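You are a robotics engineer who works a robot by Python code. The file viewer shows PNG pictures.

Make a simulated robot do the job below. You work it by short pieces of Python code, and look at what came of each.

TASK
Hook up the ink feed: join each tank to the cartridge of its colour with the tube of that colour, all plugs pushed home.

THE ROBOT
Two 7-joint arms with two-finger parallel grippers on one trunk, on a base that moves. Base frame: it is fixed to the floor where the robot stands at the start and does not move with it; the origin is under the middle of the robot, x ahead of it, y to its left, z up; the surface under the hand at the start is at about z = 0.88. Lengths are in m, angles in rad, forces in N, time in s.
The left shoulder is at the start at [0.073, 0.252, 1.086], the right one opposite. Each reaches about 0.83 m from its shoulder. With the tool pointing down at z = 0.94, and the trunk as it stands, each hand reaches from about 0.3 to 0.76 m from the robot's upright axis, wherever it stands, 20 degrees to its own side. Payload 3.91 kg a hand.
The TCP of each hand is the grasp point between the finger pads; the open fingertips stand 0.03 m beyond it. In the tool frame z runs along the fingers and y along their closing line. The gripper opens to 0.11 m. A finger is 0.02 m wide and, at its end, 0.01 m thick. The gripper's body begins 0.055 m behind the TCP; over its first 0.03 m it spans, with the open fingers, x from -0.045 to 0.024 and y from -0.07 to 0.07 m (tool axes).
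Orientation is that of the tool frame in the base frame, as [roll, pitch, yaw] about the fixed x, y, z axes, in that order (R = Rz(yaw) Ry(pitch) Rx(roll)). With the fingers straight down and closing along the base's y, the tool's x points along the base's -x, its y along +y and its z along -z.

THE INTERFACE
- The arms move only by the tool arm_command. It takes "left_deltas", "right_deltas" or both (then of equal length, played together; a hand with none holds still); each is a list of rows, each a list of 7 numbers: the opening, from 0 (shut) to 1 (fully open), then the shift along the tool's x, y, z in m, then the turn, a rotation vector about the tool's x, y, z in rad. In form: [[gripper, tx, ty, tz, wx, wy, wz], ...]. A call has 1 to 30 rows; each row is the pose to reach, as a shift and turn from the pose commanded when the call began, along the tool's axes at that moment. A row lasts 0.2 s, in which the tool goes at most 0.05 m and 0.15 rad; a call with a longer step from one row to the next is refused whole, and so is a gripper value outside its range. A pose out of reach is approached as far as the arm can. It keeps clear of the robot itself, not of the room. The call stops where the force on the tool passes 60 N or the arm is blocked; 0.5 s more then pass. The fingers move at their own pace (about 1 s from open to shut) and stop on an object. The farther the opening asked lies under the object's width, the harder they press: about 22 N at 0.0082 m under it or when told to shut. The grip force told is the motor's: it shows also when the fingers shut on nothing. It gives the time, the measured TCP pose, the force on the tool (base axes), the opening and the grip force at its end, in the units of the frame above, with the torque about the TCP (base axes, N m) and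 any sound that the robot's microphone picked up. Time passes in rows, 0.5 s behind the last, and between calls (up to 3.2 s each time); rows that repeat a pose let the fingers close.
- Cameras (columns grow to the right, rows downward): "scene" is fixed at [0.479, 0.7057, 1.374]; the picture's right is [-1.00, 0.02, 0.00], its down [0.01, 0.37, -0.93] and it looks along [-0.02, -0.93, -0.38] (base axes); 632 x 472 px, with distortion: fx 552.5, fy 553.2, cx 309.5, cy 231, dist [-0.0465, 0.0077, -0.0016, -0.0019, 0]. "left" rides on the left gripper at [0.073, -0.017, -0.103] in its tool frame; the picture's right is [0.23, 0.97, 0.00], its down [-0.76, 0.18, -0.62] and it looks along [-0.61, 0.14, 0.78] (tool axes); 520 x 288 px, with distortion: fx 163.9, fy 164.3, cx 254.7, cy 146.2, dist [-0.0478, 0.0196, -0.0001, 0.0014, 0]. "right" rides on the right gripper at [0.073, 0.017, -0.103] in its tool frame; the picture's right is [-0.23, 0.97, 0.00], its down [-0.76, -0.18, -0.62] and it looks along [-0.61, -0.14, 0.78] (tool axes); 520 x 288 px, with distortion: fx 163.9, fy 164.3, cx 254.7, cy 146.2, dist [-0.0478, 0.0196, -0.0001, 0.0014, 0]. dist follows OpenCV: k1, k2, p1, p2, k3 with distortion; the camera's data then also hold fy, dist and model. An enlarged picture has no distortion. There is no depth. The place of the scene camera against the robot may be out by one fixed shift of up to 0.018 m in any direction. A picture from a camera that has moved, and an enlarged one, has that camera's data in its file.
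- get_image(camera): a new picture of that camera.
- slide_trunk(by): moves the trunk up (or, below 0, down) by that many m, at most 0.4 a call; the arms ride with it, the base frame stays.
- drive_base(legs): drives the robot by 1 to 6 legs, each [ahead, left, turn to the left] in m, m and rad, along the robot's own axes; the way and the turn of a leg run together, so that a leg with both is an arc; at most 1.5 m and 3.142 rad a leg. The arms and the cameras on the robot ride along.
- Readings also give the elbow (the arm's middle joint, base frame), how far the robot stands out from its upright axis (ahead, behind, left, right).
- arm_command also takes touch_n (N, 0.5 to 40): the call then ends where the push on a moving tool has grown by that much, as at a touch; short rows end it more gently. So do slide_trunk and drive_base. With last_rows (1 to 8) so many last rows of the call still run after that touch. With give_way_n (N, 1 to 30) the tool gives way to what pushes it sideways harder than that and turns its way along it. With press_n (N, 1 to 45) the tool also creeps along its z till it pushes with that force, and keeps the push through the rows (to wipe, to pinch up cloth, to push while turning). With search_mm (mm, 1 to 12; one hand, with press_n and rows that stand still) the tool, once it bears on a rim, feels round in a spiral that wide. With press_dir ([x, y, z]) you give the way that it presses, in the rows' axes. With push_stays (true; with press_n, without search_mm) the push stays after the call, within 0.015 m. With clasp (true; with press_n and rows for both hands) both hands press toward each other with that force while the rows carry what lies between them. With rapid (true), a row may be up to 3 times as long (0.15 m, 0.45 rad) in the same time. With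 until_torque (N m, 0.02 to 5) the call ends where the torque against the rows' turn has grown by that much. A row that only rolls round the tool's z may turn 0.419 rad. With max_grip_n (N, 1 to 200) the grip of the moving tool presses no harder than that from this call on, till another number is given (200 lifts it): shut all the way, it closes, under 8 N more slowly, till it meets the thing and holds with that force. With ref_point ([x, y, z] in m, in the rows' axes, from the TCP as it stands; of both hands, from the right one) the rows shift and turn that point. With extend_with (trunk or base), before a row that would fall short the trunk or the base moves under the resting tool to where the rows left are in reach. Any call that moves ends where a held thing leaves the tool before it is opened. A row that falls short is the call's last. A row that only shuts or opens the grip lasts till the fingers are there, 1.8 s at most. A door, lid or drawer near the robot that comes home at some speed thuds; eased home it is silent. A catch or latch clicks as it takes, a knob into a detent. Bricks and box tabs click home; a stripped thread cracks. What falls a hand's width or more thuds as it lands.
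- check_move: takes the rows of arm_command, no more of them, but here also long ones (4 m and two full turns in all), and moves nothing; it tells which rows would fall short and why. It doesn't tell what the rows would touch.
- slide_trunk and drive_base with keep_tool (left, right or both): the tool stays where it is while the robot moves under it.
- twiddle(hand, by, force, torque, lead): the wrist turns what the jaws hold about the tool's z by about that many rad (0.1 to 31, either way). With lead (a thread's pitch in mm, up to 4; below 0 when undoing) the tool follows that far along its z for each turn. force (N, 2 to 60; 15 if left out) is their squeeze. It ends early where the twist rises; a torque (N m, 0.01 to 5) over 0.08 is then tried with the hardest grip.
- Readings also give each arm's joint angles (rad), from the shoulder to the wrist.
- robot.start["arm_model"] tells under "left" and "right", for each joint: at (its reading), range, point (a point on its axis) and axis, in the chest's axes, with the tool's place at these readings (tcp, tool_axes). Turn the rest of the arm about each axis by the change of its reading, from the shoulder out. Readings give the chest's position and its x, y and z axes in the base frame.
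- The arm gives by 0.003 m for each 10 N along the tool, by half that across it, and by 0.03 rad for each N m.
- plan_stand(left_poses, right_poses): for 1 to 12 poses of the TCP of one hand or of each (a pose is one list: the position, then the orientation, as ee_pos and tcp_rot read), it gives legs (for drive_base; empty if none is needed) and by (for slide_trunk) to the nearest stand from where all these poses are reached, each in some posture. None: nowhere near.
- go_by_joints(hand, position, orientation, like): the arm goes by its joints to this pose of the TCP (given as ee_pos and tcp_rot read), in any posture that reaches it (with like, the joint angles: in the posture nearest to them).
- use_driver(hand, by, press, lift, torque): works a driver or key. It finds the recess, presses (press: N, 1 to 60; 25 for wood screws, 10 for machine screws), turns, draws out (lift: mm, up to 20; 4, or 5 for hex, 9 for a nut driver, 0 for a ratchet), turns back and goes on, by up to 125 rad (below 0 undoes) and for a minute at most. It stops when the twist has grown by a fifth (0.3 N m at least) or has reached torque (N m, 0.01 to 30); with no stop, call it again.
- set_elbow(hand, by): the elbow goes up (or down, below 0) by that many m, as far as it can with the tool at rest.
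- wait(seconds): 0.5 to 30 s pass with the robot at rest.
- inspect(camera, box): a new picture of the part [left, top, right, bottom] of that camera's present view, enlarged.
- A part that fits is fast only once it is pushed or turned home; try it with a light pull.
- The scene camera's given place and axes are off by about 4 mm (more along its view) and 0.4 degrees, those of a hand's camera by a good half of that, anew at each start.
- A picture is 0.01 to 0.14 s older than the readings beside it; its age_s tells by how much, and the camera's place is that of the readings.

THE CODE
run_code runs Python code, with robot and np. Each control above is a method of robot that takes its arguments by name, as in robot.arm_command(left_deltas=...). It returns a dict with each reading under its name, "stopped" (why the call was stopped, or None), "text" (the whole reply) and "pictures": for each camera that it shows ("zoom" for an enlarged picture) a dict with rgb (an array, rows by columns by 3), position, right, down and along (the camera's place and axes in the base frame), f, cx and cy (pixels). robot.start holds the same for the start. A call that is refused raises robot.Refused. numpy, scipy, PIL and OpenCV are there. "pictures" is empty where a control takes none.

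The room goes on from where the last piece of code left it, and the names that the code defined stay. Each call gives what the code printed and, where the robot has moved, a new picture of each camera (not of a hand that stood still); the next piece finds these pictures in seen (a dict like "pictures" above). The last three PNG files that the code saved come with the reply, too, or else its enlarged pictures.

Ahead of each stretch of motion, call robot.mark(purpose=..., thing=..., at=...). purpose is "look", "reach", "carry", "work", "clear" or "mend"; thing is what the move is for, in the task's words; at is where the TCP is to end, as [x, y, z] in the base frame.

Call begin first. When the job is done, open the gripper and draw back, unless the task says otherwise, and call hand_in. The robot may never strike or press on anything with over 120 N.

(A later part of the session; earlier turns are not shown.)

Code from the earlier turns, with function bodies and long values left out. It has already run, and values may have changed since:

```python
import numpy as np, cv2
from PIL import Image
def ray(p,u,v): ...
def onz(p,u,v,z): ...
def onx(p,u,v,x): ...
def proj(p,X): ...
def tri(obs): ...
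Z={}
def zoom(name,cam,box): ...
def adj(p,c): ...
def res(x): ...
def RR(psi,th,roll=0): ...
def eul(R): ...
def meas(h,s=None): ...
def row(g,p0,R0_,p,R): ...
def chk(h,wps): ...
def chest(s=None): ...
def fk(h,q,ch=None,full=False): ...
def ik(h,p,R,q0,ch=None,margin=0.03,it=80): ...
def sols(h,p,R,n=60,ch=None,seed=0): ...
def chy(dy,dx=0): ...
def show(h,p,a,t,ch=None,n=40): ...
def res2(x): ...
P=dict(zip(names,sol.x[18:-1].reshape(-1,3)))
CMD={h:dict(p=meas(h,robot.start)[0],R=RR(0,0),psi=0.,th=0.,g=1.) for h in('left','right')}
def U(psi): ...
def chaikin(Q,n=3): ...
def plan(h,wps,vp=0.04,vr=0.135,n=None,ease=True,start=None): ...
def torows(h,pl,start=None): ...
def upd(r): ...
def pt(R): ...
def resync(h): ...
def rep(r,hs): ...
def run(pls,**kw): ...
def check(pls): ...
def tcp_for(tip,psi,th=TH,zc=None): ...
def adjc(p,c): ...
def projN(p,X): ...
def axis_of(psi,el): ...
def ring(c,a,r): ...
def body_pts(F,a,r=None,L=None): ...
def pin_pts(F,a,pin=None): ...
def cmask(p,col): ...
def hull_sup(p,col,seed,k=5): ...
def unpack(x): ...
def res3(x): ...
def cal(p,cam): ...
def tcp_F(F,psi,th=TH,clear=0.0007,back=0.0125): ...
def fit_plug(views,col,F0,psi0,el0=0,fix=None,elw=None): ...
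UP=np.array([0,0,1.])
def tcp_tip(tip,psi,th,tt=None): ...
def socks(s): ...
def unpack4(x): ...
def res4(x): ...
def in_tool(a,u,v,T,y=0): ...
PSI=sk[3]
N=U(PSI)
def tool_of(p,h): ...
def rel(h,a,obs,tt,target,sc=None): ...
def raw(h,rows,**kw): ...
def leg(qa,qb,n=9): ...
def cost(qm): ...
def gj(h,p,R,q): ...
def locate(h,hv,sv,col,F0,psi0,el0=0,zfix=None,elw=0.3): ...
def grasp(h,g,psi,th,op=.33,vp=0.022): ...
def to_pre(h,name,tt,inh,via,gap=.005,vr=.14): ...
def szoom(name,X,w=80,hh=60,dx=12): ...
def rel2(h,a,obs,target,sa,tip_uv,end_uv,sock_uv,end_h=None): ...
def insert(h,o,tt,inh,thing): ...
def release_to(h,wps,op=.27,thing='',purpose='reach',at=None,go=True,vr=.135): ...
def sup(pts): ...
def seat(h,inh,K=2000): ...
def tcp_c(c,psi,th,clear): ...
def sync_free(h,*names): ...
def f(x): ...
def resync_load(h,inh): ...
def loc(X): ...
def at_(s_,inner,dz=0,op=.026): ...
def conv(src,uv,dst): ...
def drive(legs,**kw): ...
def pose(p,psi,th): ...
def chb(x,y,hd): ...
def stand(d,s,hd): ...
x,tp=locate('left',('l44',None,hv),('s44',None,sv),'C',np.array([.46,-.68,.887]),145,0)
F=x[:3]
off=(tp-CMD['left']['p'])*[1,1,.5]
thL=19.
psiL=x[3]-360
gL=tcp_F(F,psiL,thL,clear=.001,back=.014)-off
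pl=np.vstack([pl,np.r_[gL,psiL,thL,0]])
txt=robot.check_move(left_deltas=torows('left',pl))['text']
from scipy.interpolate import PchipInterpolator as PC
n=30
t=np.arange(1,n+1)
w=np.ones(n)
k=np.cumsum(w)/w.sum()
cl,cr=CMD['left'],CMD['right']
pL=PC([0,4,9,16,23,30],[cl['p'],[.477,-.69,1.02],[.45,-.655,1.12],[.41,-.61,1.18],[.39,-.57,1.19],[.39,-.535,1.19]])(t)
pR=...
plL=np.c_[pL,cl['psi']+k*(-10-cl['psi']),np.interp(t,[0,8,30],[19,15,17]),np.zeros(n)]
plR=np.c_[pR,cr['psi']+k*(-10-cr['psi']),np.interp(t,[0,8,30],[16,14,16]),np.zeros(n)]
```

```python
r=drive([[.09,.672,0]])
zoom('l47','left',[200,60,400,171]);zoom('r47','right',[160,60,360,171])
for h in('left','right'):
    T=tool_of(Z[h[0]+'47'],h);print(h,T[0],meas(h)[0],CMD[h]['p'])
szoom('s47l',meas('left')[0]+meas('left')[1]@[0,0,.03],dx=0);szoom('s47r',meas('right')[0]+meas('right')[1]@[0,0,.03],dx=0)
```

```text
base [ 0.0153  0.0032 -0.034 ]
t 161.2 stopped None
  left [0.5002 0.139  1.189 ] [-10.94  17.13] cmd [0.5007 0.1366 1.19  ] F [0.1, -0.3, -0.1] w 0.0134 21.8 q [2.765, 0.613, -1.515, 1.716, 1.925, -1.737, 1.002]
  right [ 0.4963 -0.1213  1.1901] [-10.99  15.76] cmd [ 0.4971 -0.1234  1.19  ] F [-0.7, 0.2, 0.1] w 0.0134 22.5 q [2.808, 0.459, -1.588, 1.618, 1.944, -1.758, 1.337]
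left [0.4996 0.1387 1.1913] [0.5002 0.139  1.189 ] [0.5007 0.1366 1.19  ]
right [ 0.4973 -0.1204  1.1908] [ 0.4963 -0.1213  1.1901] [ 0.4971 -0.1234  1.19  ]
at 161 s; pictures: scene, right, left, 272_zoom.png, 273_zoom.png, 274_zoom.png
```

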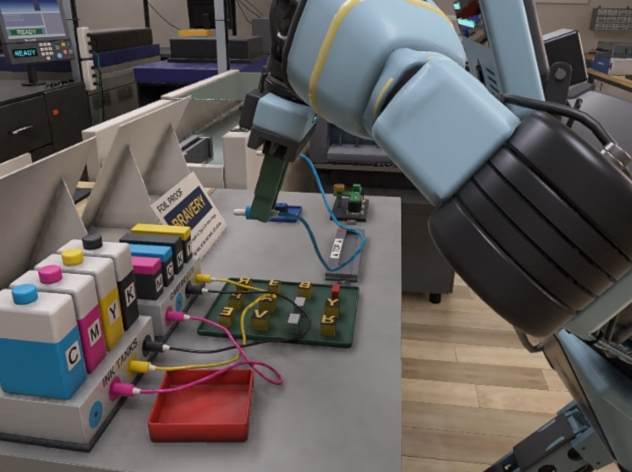

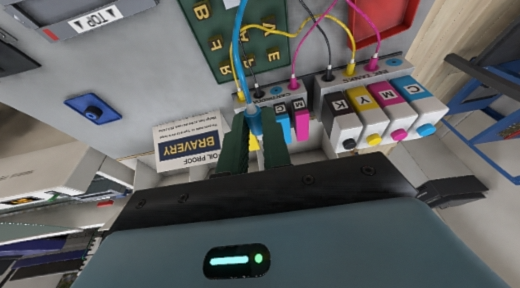

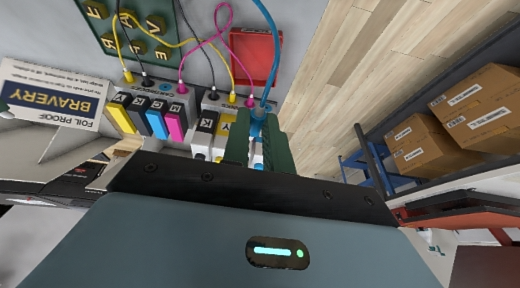

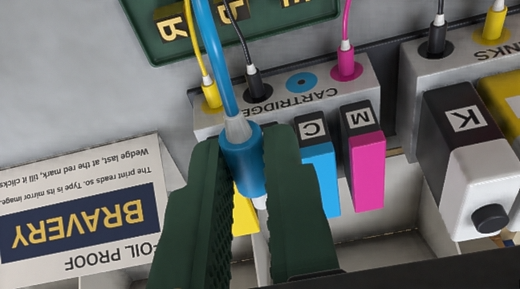

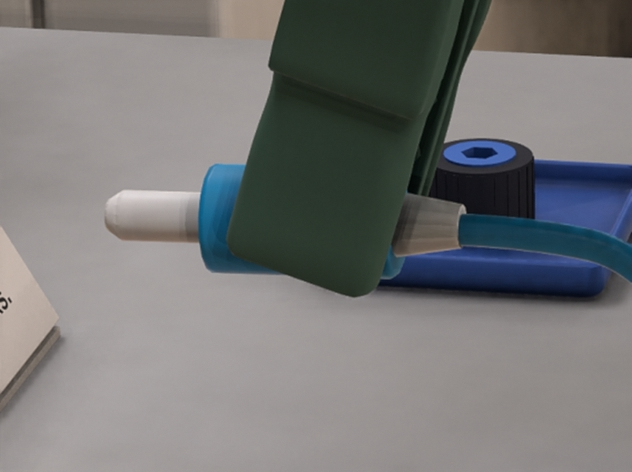

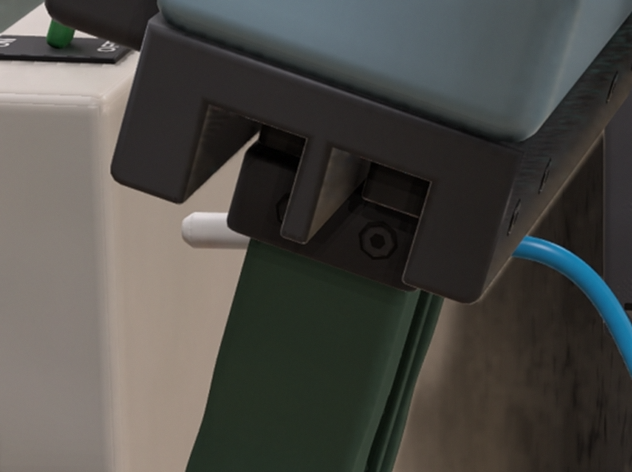

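```python
print('cC seen (301.5,82), predicted',proj(cal(Z['r47'],'r'),P['cC']))
TL=tool_of(Z['l47'],'left');TR=tool_of(Z['r47'],'right')
t=in_tool('s47l',105,213,TL);e=in_tool('s47l',462,230,TL);print(t,np.degrees(np.arctan2((t-e)[2],-(t-e)[0])));t2=in_tool('s47r',182,230,TR);print(t2)
ttL=np.array([-.0288,0,.0378]);ttR=np.array([-.0285,0,.0378]);inL=19.;inR=18.
for h,T in(('left',TL),('right',TR)):
    c=CMD[h];p_,R_=meas(h);c['p']=(p_+T[0])/2;psi_,th_=pt(R_);c.update(psi=psi_,th=th_,R=RR(psi_,th_))
def pre_w(name,tt,th_,gap):return [(tcp_tip(P[name]-.05*N+.13*UP,PSI,th_,tt),PSI,th_,0),(tcp_tip(P[name]-(gap+.003)*N+0.05*UP,PSI,th_,tt),PSI,th_,0),(tcp_tip(P[name]-gap*N,PSI,th_,tt),PSI,th_,0)]
plL=plan('left',pre_w('tC',ttL,inL-2,.007),n=13);plR=plan('right',pre_w('cC',ttR,inR-2,.008),n=13)
txt=robot.check_move(left_deltas=torows('left',plL),right_deltas=torows('right',plR))['text'];print(txt)
```

```text
cC seen (301.5,82), predicted [299.8126  81.4701]
[-0.0301  0.      0.0395] 17.807160212074205
[-0.0256  0.      0.0369]
every row is in reach
at 161 s; pictures: scene
```

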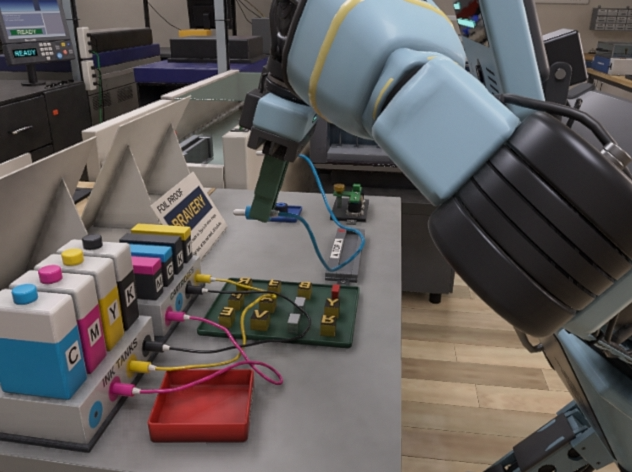

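```python
ttL=np.array([-.0297,0,.0385]);ttR=np.array([-.027,0,.0373])
plL=plan('left',pre_w('tC',ttL,16.5,.007),n=13);plR=plan('right',pre_w('cC',ttR,16.5,.008),n=13)
robot.mark(purpose='carry',thing='cyan tube, both plugs to the cyan sockets',at=[float(v) for v in plL[-1][:3]])
r=run({'left':plL,'right':plR})
szoom('s48',P['tC']);zoom('l48','left',[150,85,330,185]);zoom('l48b','left',[228,98,288,150])
```

```text
t 164.3 stopped None
  left [0.671  0.1667 0.9397] [-9.96 16.5 ] cmd [0.6711 0.1664 0.9397] F [-0.5, 0.4, -0.2] w 0.0134 22.2 q [2.283, 0.552, -1.731, 1.412, 1.539, -1.306, 0.737]
  right [ 0.6236 -0.1098  0.9378] [-10.17  16.62] cmd [ 0.6243 -0.1094  0.9394] F [0.5, 0.1, -0.1] w 0.0134 21.8 q [2.37, 0.365, -1.838, 1.494, 1.55, -1.326, 1.276]
   ["left joints allow a turn about the tool's z of: [3.665, -2.269]", "right joints allow a turn about the tool's z of: [1.745, -4.189]"]
at 165 s; pictures: scene, right, left, 279_zoom.png, 280_zoom.png, 281_zoom.png
```

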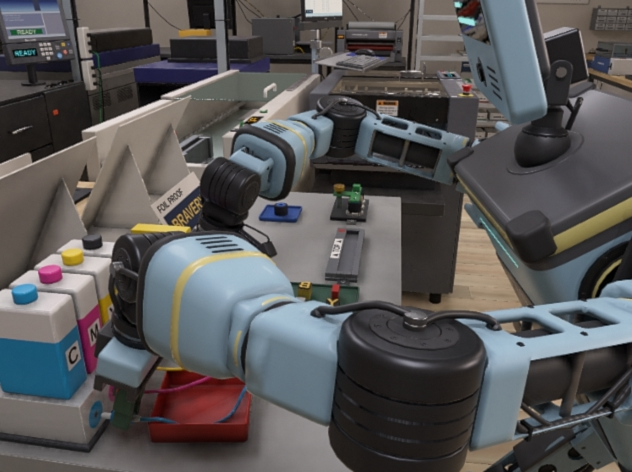

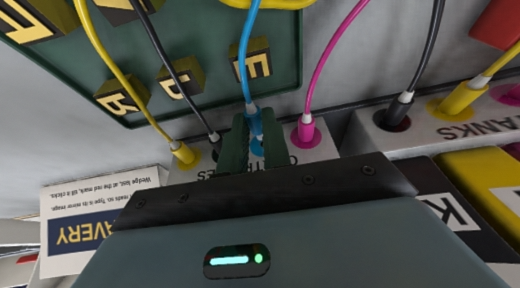

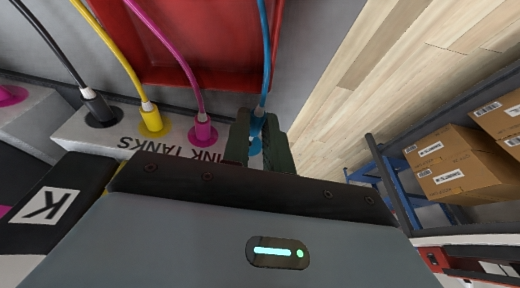

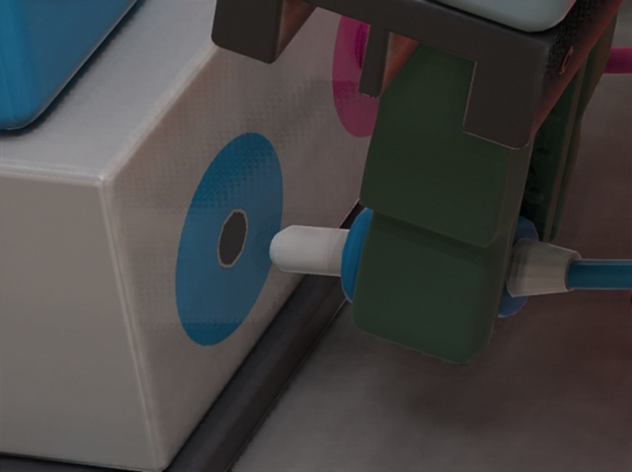

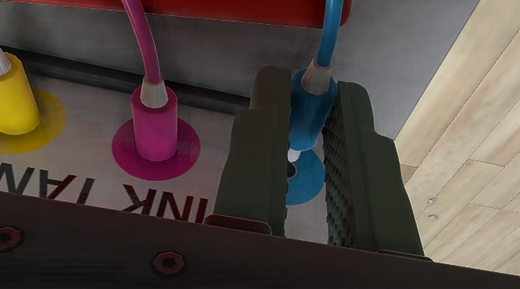

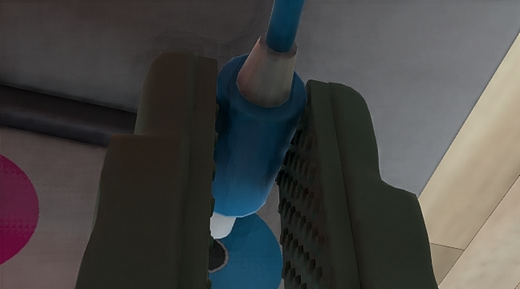

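```python
o,tt,inh=rel2('left','l48',dict(tM=(156,148.5),tC=conv('l48b',(207,254),'l48')),'tC','s48',(270,247),(573,274),(232,238.5),conv('l48b',(279,46),'l48'))
```

```text
shift [ 0.0003  0.0003 -0.0005] tt [-0.0303  0.      0.0384] inh 18.0 scene off [-0.2  1.4] res [ 0.3 -1.9 -0.2  1.7  0.3  0.  -0.3  0.1 -0.1  0.3  0.1  0.1 -0.2  0.1
 -1.4] 
tip-socket (N,left,up) [-0.0066  0.0003 -0.0006]
at 165 s; pictures: none, as the robot has not moved
```

```python
_seat=seat
def seat(h,inh):return _seat(h,inh,K=2250 if h=='left' else 2000)
ok=insert('left',o,tt,inh,'cyan plug into the cyan tank');inL=inh
szoom('s49',P['tC'])
```

```text
t 166.6 stopped stopped in row 7 (left hand): the force on the tool changed by as much as was asked; the commanded pose now lies on the row's line, as far along as the tool got
  left [0.6894 0.1639 0.9391] [-9.72 17.93] cmd [0.6894 0.1639 0.9391] F [0.2, 2.6, 1.5] w 0.0134 21.2 q [2.267, 0.513, -1.721, 1.335, 1.52, -1.292, 0.707]
   ["left joints allow a turn about the tool's z of: [3.665, -2.269]", "stopped in row 7 (left hand): the force on the tool changed by as much as was asked; the commanded pose now lies on the row's line, as far along as the tool got"]
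depth 0.012711803316358537
t 167.9 stopped None
  left [0.6942 0.1615 0.9386] [-9.75 17.07] cmd [0.6942 0.1615 0.9386] F [-14.7, 6.9, 2.4] w 0.0134 21.9 q [2.26, 0.487, -1.714, 1.283, 1.534, -1.306, 0.675]
   ["left joints allow a turn about the tool's z of: [3.665, -2.269]", 'heard: snap']
t 168.9 stopped None
  left [0.6937 0.1615 0.9381] [-9.61 17.99] cmd [0.6937 0.1615 0.9381] F [4.2, 3.0, 0.6] w 0.0134 21.8 q [2.262, 0.504, -1.714, 1.319, 1.513, -1.295, 0.702]
   ["left joints allow a turn about the tool's z of: [3.665, -2.269]"]
pull 3.6131164325431158 moved -0.0004923535676682791
at 169 s; pictures: scene, left, 286_zoom.png
```

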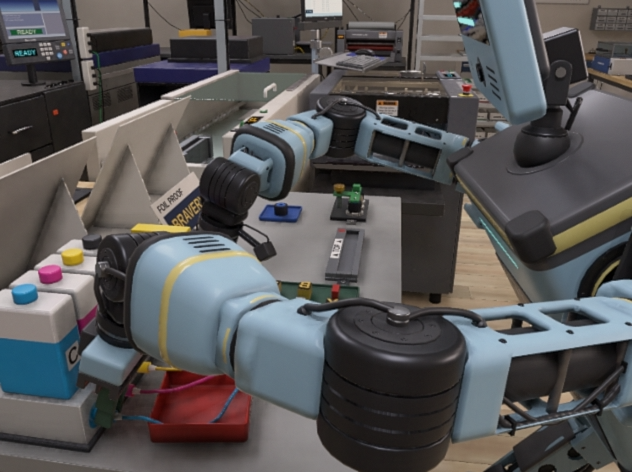

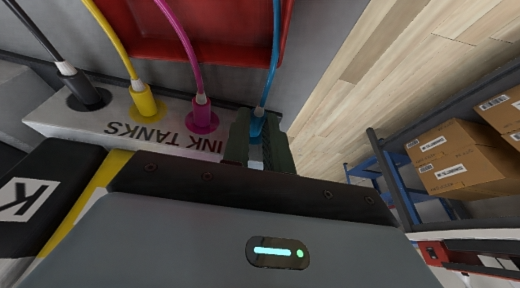

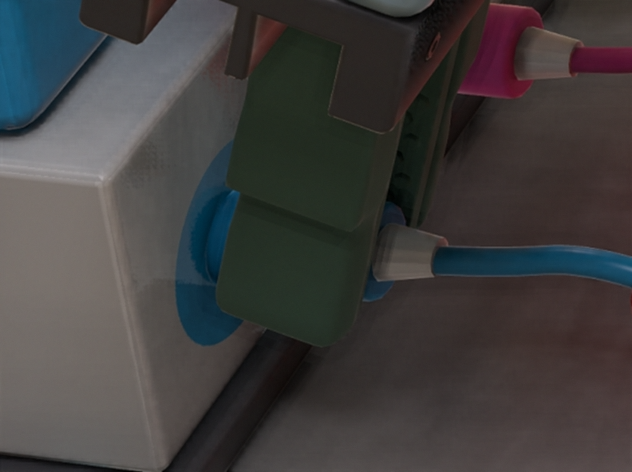

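```python
resync_load('left',inL)
r=release_to('left',[([.58,.21,1.08],PSI,15,.3),([.37,.31,1.11],-15,8,.5)],op=.27,thing='cyan tube, tank plug',purpose='clear')
szoom('s50',P['cC']);zoom('r50','right',[170,85,350,185]);zoom('r50b','right',[230,98,290,150])
```

```text
14 every row is in reach
t 173.2 stopped None
  left [0.37   0.3134 1.1117] [-15.11   8.08] cmd [0.37 0.31 1.11] F [-0.8, -0.9, -0.8] w 0.0554 0.1 q [2.709, 1.272, -1.422, 2.239, 2.087, -1.897, 0.853]
   ["left joints allow a turn about the tool's z of: [3.84, -2.094]"]
at 173 s; pictures: scene, left, 290_zoom.png, 291_zoom.png, 292_zoom.png
```

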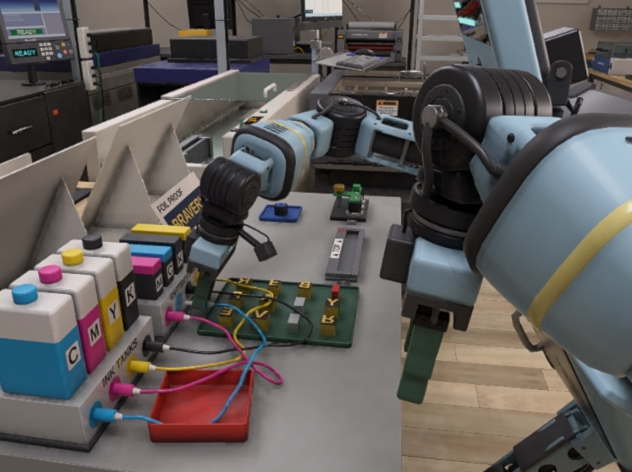

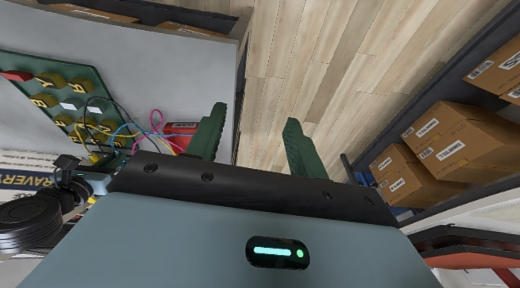

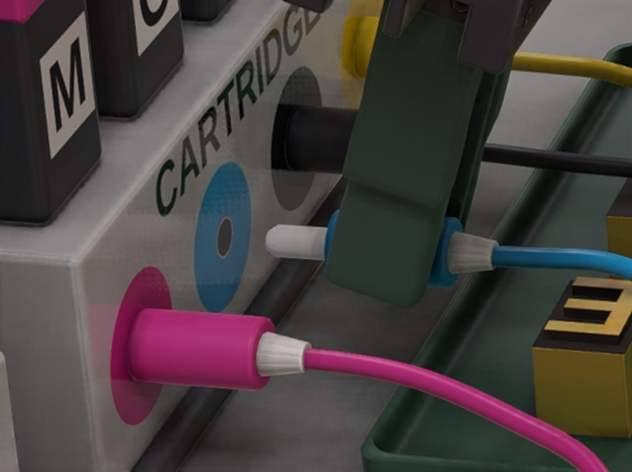

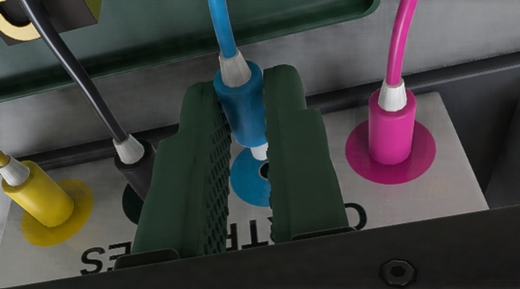

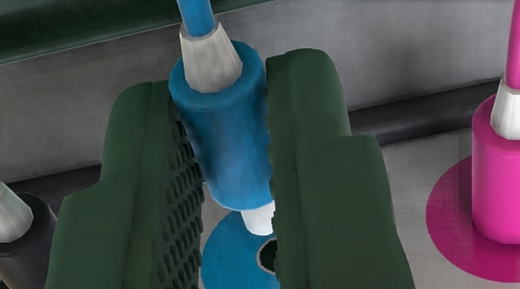

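```python
P['cMe']=P['cM']-.035*N;P['cKe']=P['cK']-.035*N
o,tt,inh=rel2('right','r50',dict(cC=conv('r50b',(279,258),'r50'),cMe=(394,83),cKe=(122,138)),'cC','s50',(266,240),(495,255),(224,237),conv('r50b',(199,28),'r50'))
if abs(o[1])<.004 and abs(o[2])<.004:
    ok=insert('right',o,tt,inh,'cyan plug into the cyan cartridge')
    szoom('s51',P['cC'])
```

```text
shift [-0.001   0.0018 -0.0014] tt [-0.0275  0.0003  0.0365] inh 17.7 scene off [-0.3  0.4] res [ 1.1  0.2 -0.7 -1.2 -0.1  0.7  0.3  0.1 -0.2  0.1 -0.4  0.4 -0.5  0.9
 -0.7  0.5 -1.5] 
tip-socket (N,left,up) [-0.0088 -0.0016 -0.0009]
t 175.7 stopped stopped in row 7 (right hand): the force on the tool changed by as much as was asked; the commanded pose now lies on the row's line, as far along as the tool got
  right [ 0.6433 -0.1119  0.9385] [-10.46  17.59] cmd [ 0.6433 -0.1119  0.9385] F [-2.1, -1.8, 0.3] w 0.0134 22.1 q [2.351, 0.339, -1.829, 1.408, 1.536, -1.325, 1.229]
   ["right joints allow a turn about the tool's z of: [1.745, -4.189]", "stopped in row 7 (right hand): the force on the tool changed by as much as was asked; the commanded pose now lies on the row's line, as far along as the tool got"]
depth 0.011450733283902245
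t 177.0 stopped None
  right [ 0.6475 -0.1133  0.9385] [-10.47  16.62] cmd [ 0.6475 -0.1133  0.9385] F [-16.2, -3.0, 0.2] w 0.0134 21.5 q [2.34, 0.321, -1.822, 1.358, 1.553, -1.337, 1.19]
   ["right joints allow a turn about the tool's z of: [1.745, -4.189]", 'heard: snap']
t 177.8 stopped None
  right [ 0.647  -0.1134  0.938 ] [-10.45  17.76] cmd [ 0.647  -0.1134  0.938 ] F [4.7, -1.8, -1.8] w 0.0134 21.8 q [2.346, 0.337, -1.822, 1.398, 1.529, -1.326, 1.22]
   ["right joints allow a turn about the tool's z of: [1.745, -4.189]"]
pull 4.941715657603284 moved -0.00047493178313917037
at 178 s; pictures: scene, right, 297_zoom.png
```

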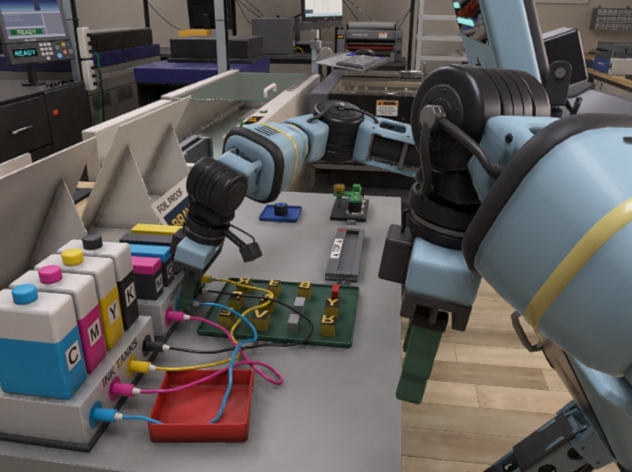

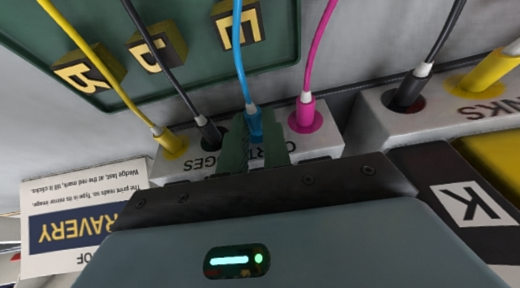

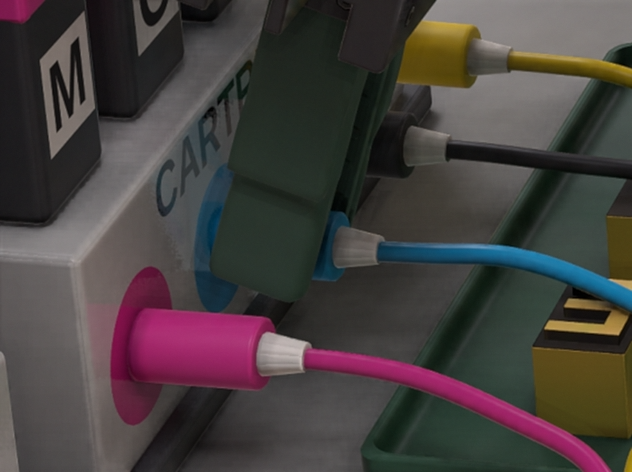

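```python
resync_load('right',inh)
r=release_to('right',[([.55,-.12,1.08],PSI,16,.3),([.44,-.17,1.13],PSI,15,.6)],op=.24,thing='cyan tube, cartridge plug',purpose='clear')
zoom('f1','scene',[70,325,190,445]);zoom('f2','scene',[145,260,235,335])
a_=robot.start['pictures']['scene']['rgb'][170:460,130:410];b_=robot.get_image(camera='scene')['pictures']['scene']['rgb'][170:460,130:410]
Image.fromarray(np.hstack([a_,b_])).resize((1400,725),Image.LANCZOS).save('cmp.png')
for n_ in('f1','f2'):Image.fromarray(Z[n_]['rgb']).save(n_+'.png')
```

```text
11 every row is in reach
t 181.6 stopped None
  right [ 0.439  -0.1683  1.13  ] [-10.15  15.3 ] cmd [ 0.44 -0.17  1.13] F [0.2, -0.3, -0.5] w 0.0655 0.1 q [2.759, 0.698, -1.569, 2.009, 1.934, -1.703, 1.466]
   ["right joints allow a turn about the tool's z of: [1.571, -4.538]"]
at 182 s; pictures: scene, right, cmp.png, f1.png, f2.png
```

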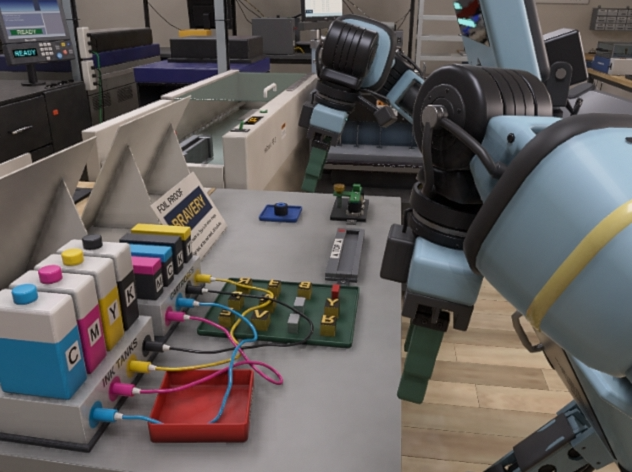

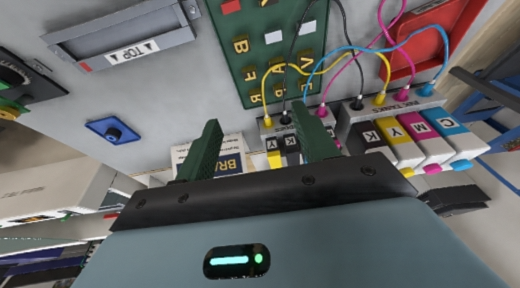

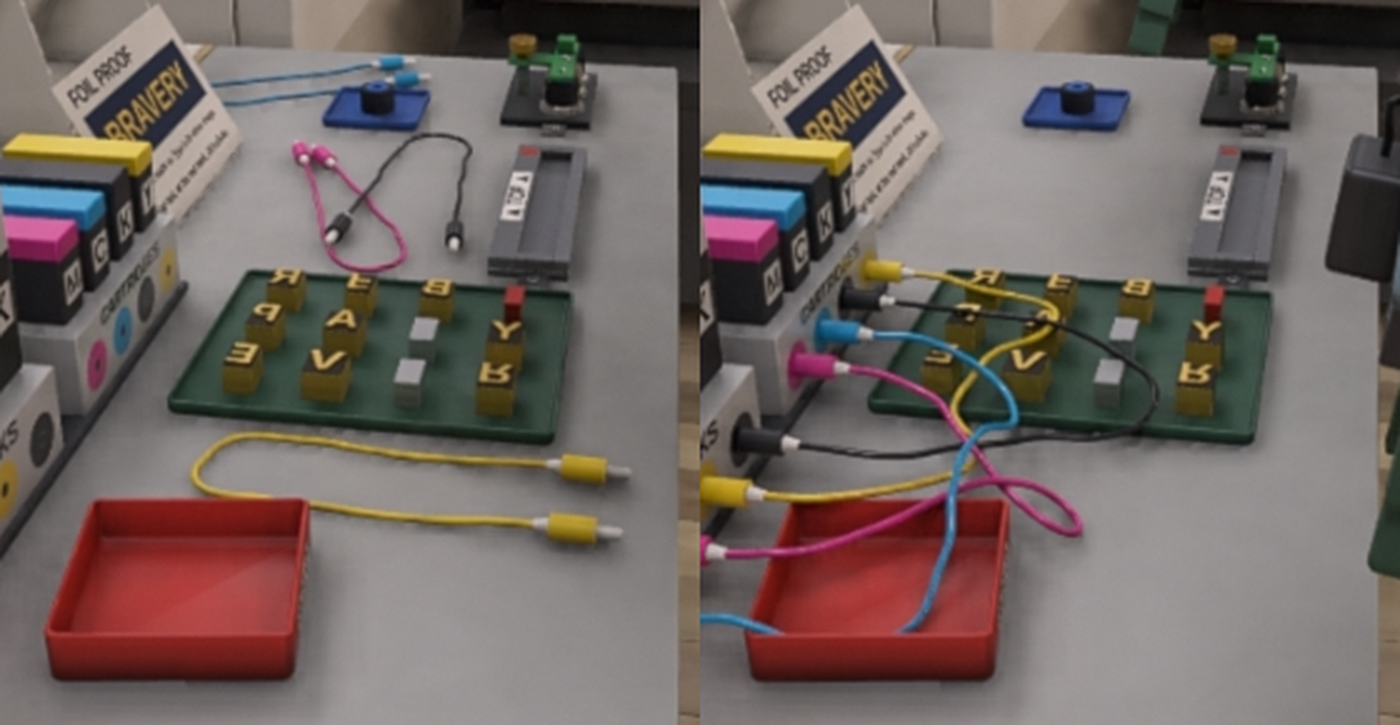

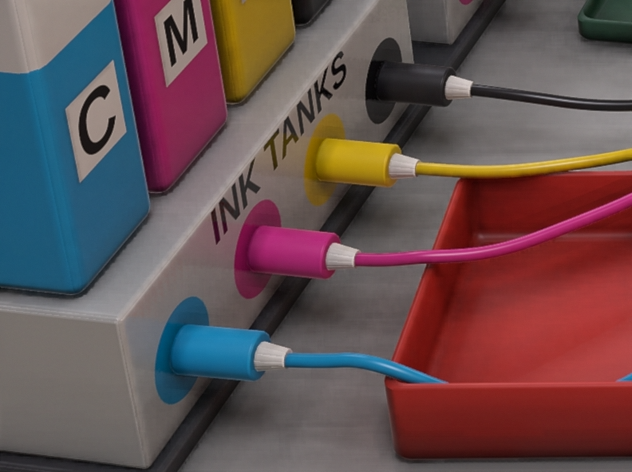

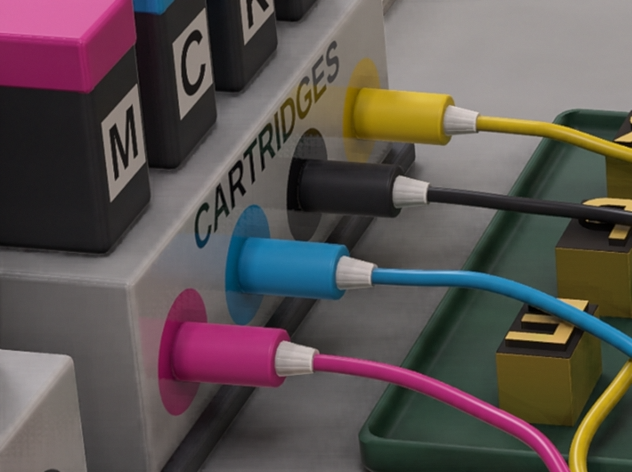

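Request:
hand_in()

```text
Handed in.
```

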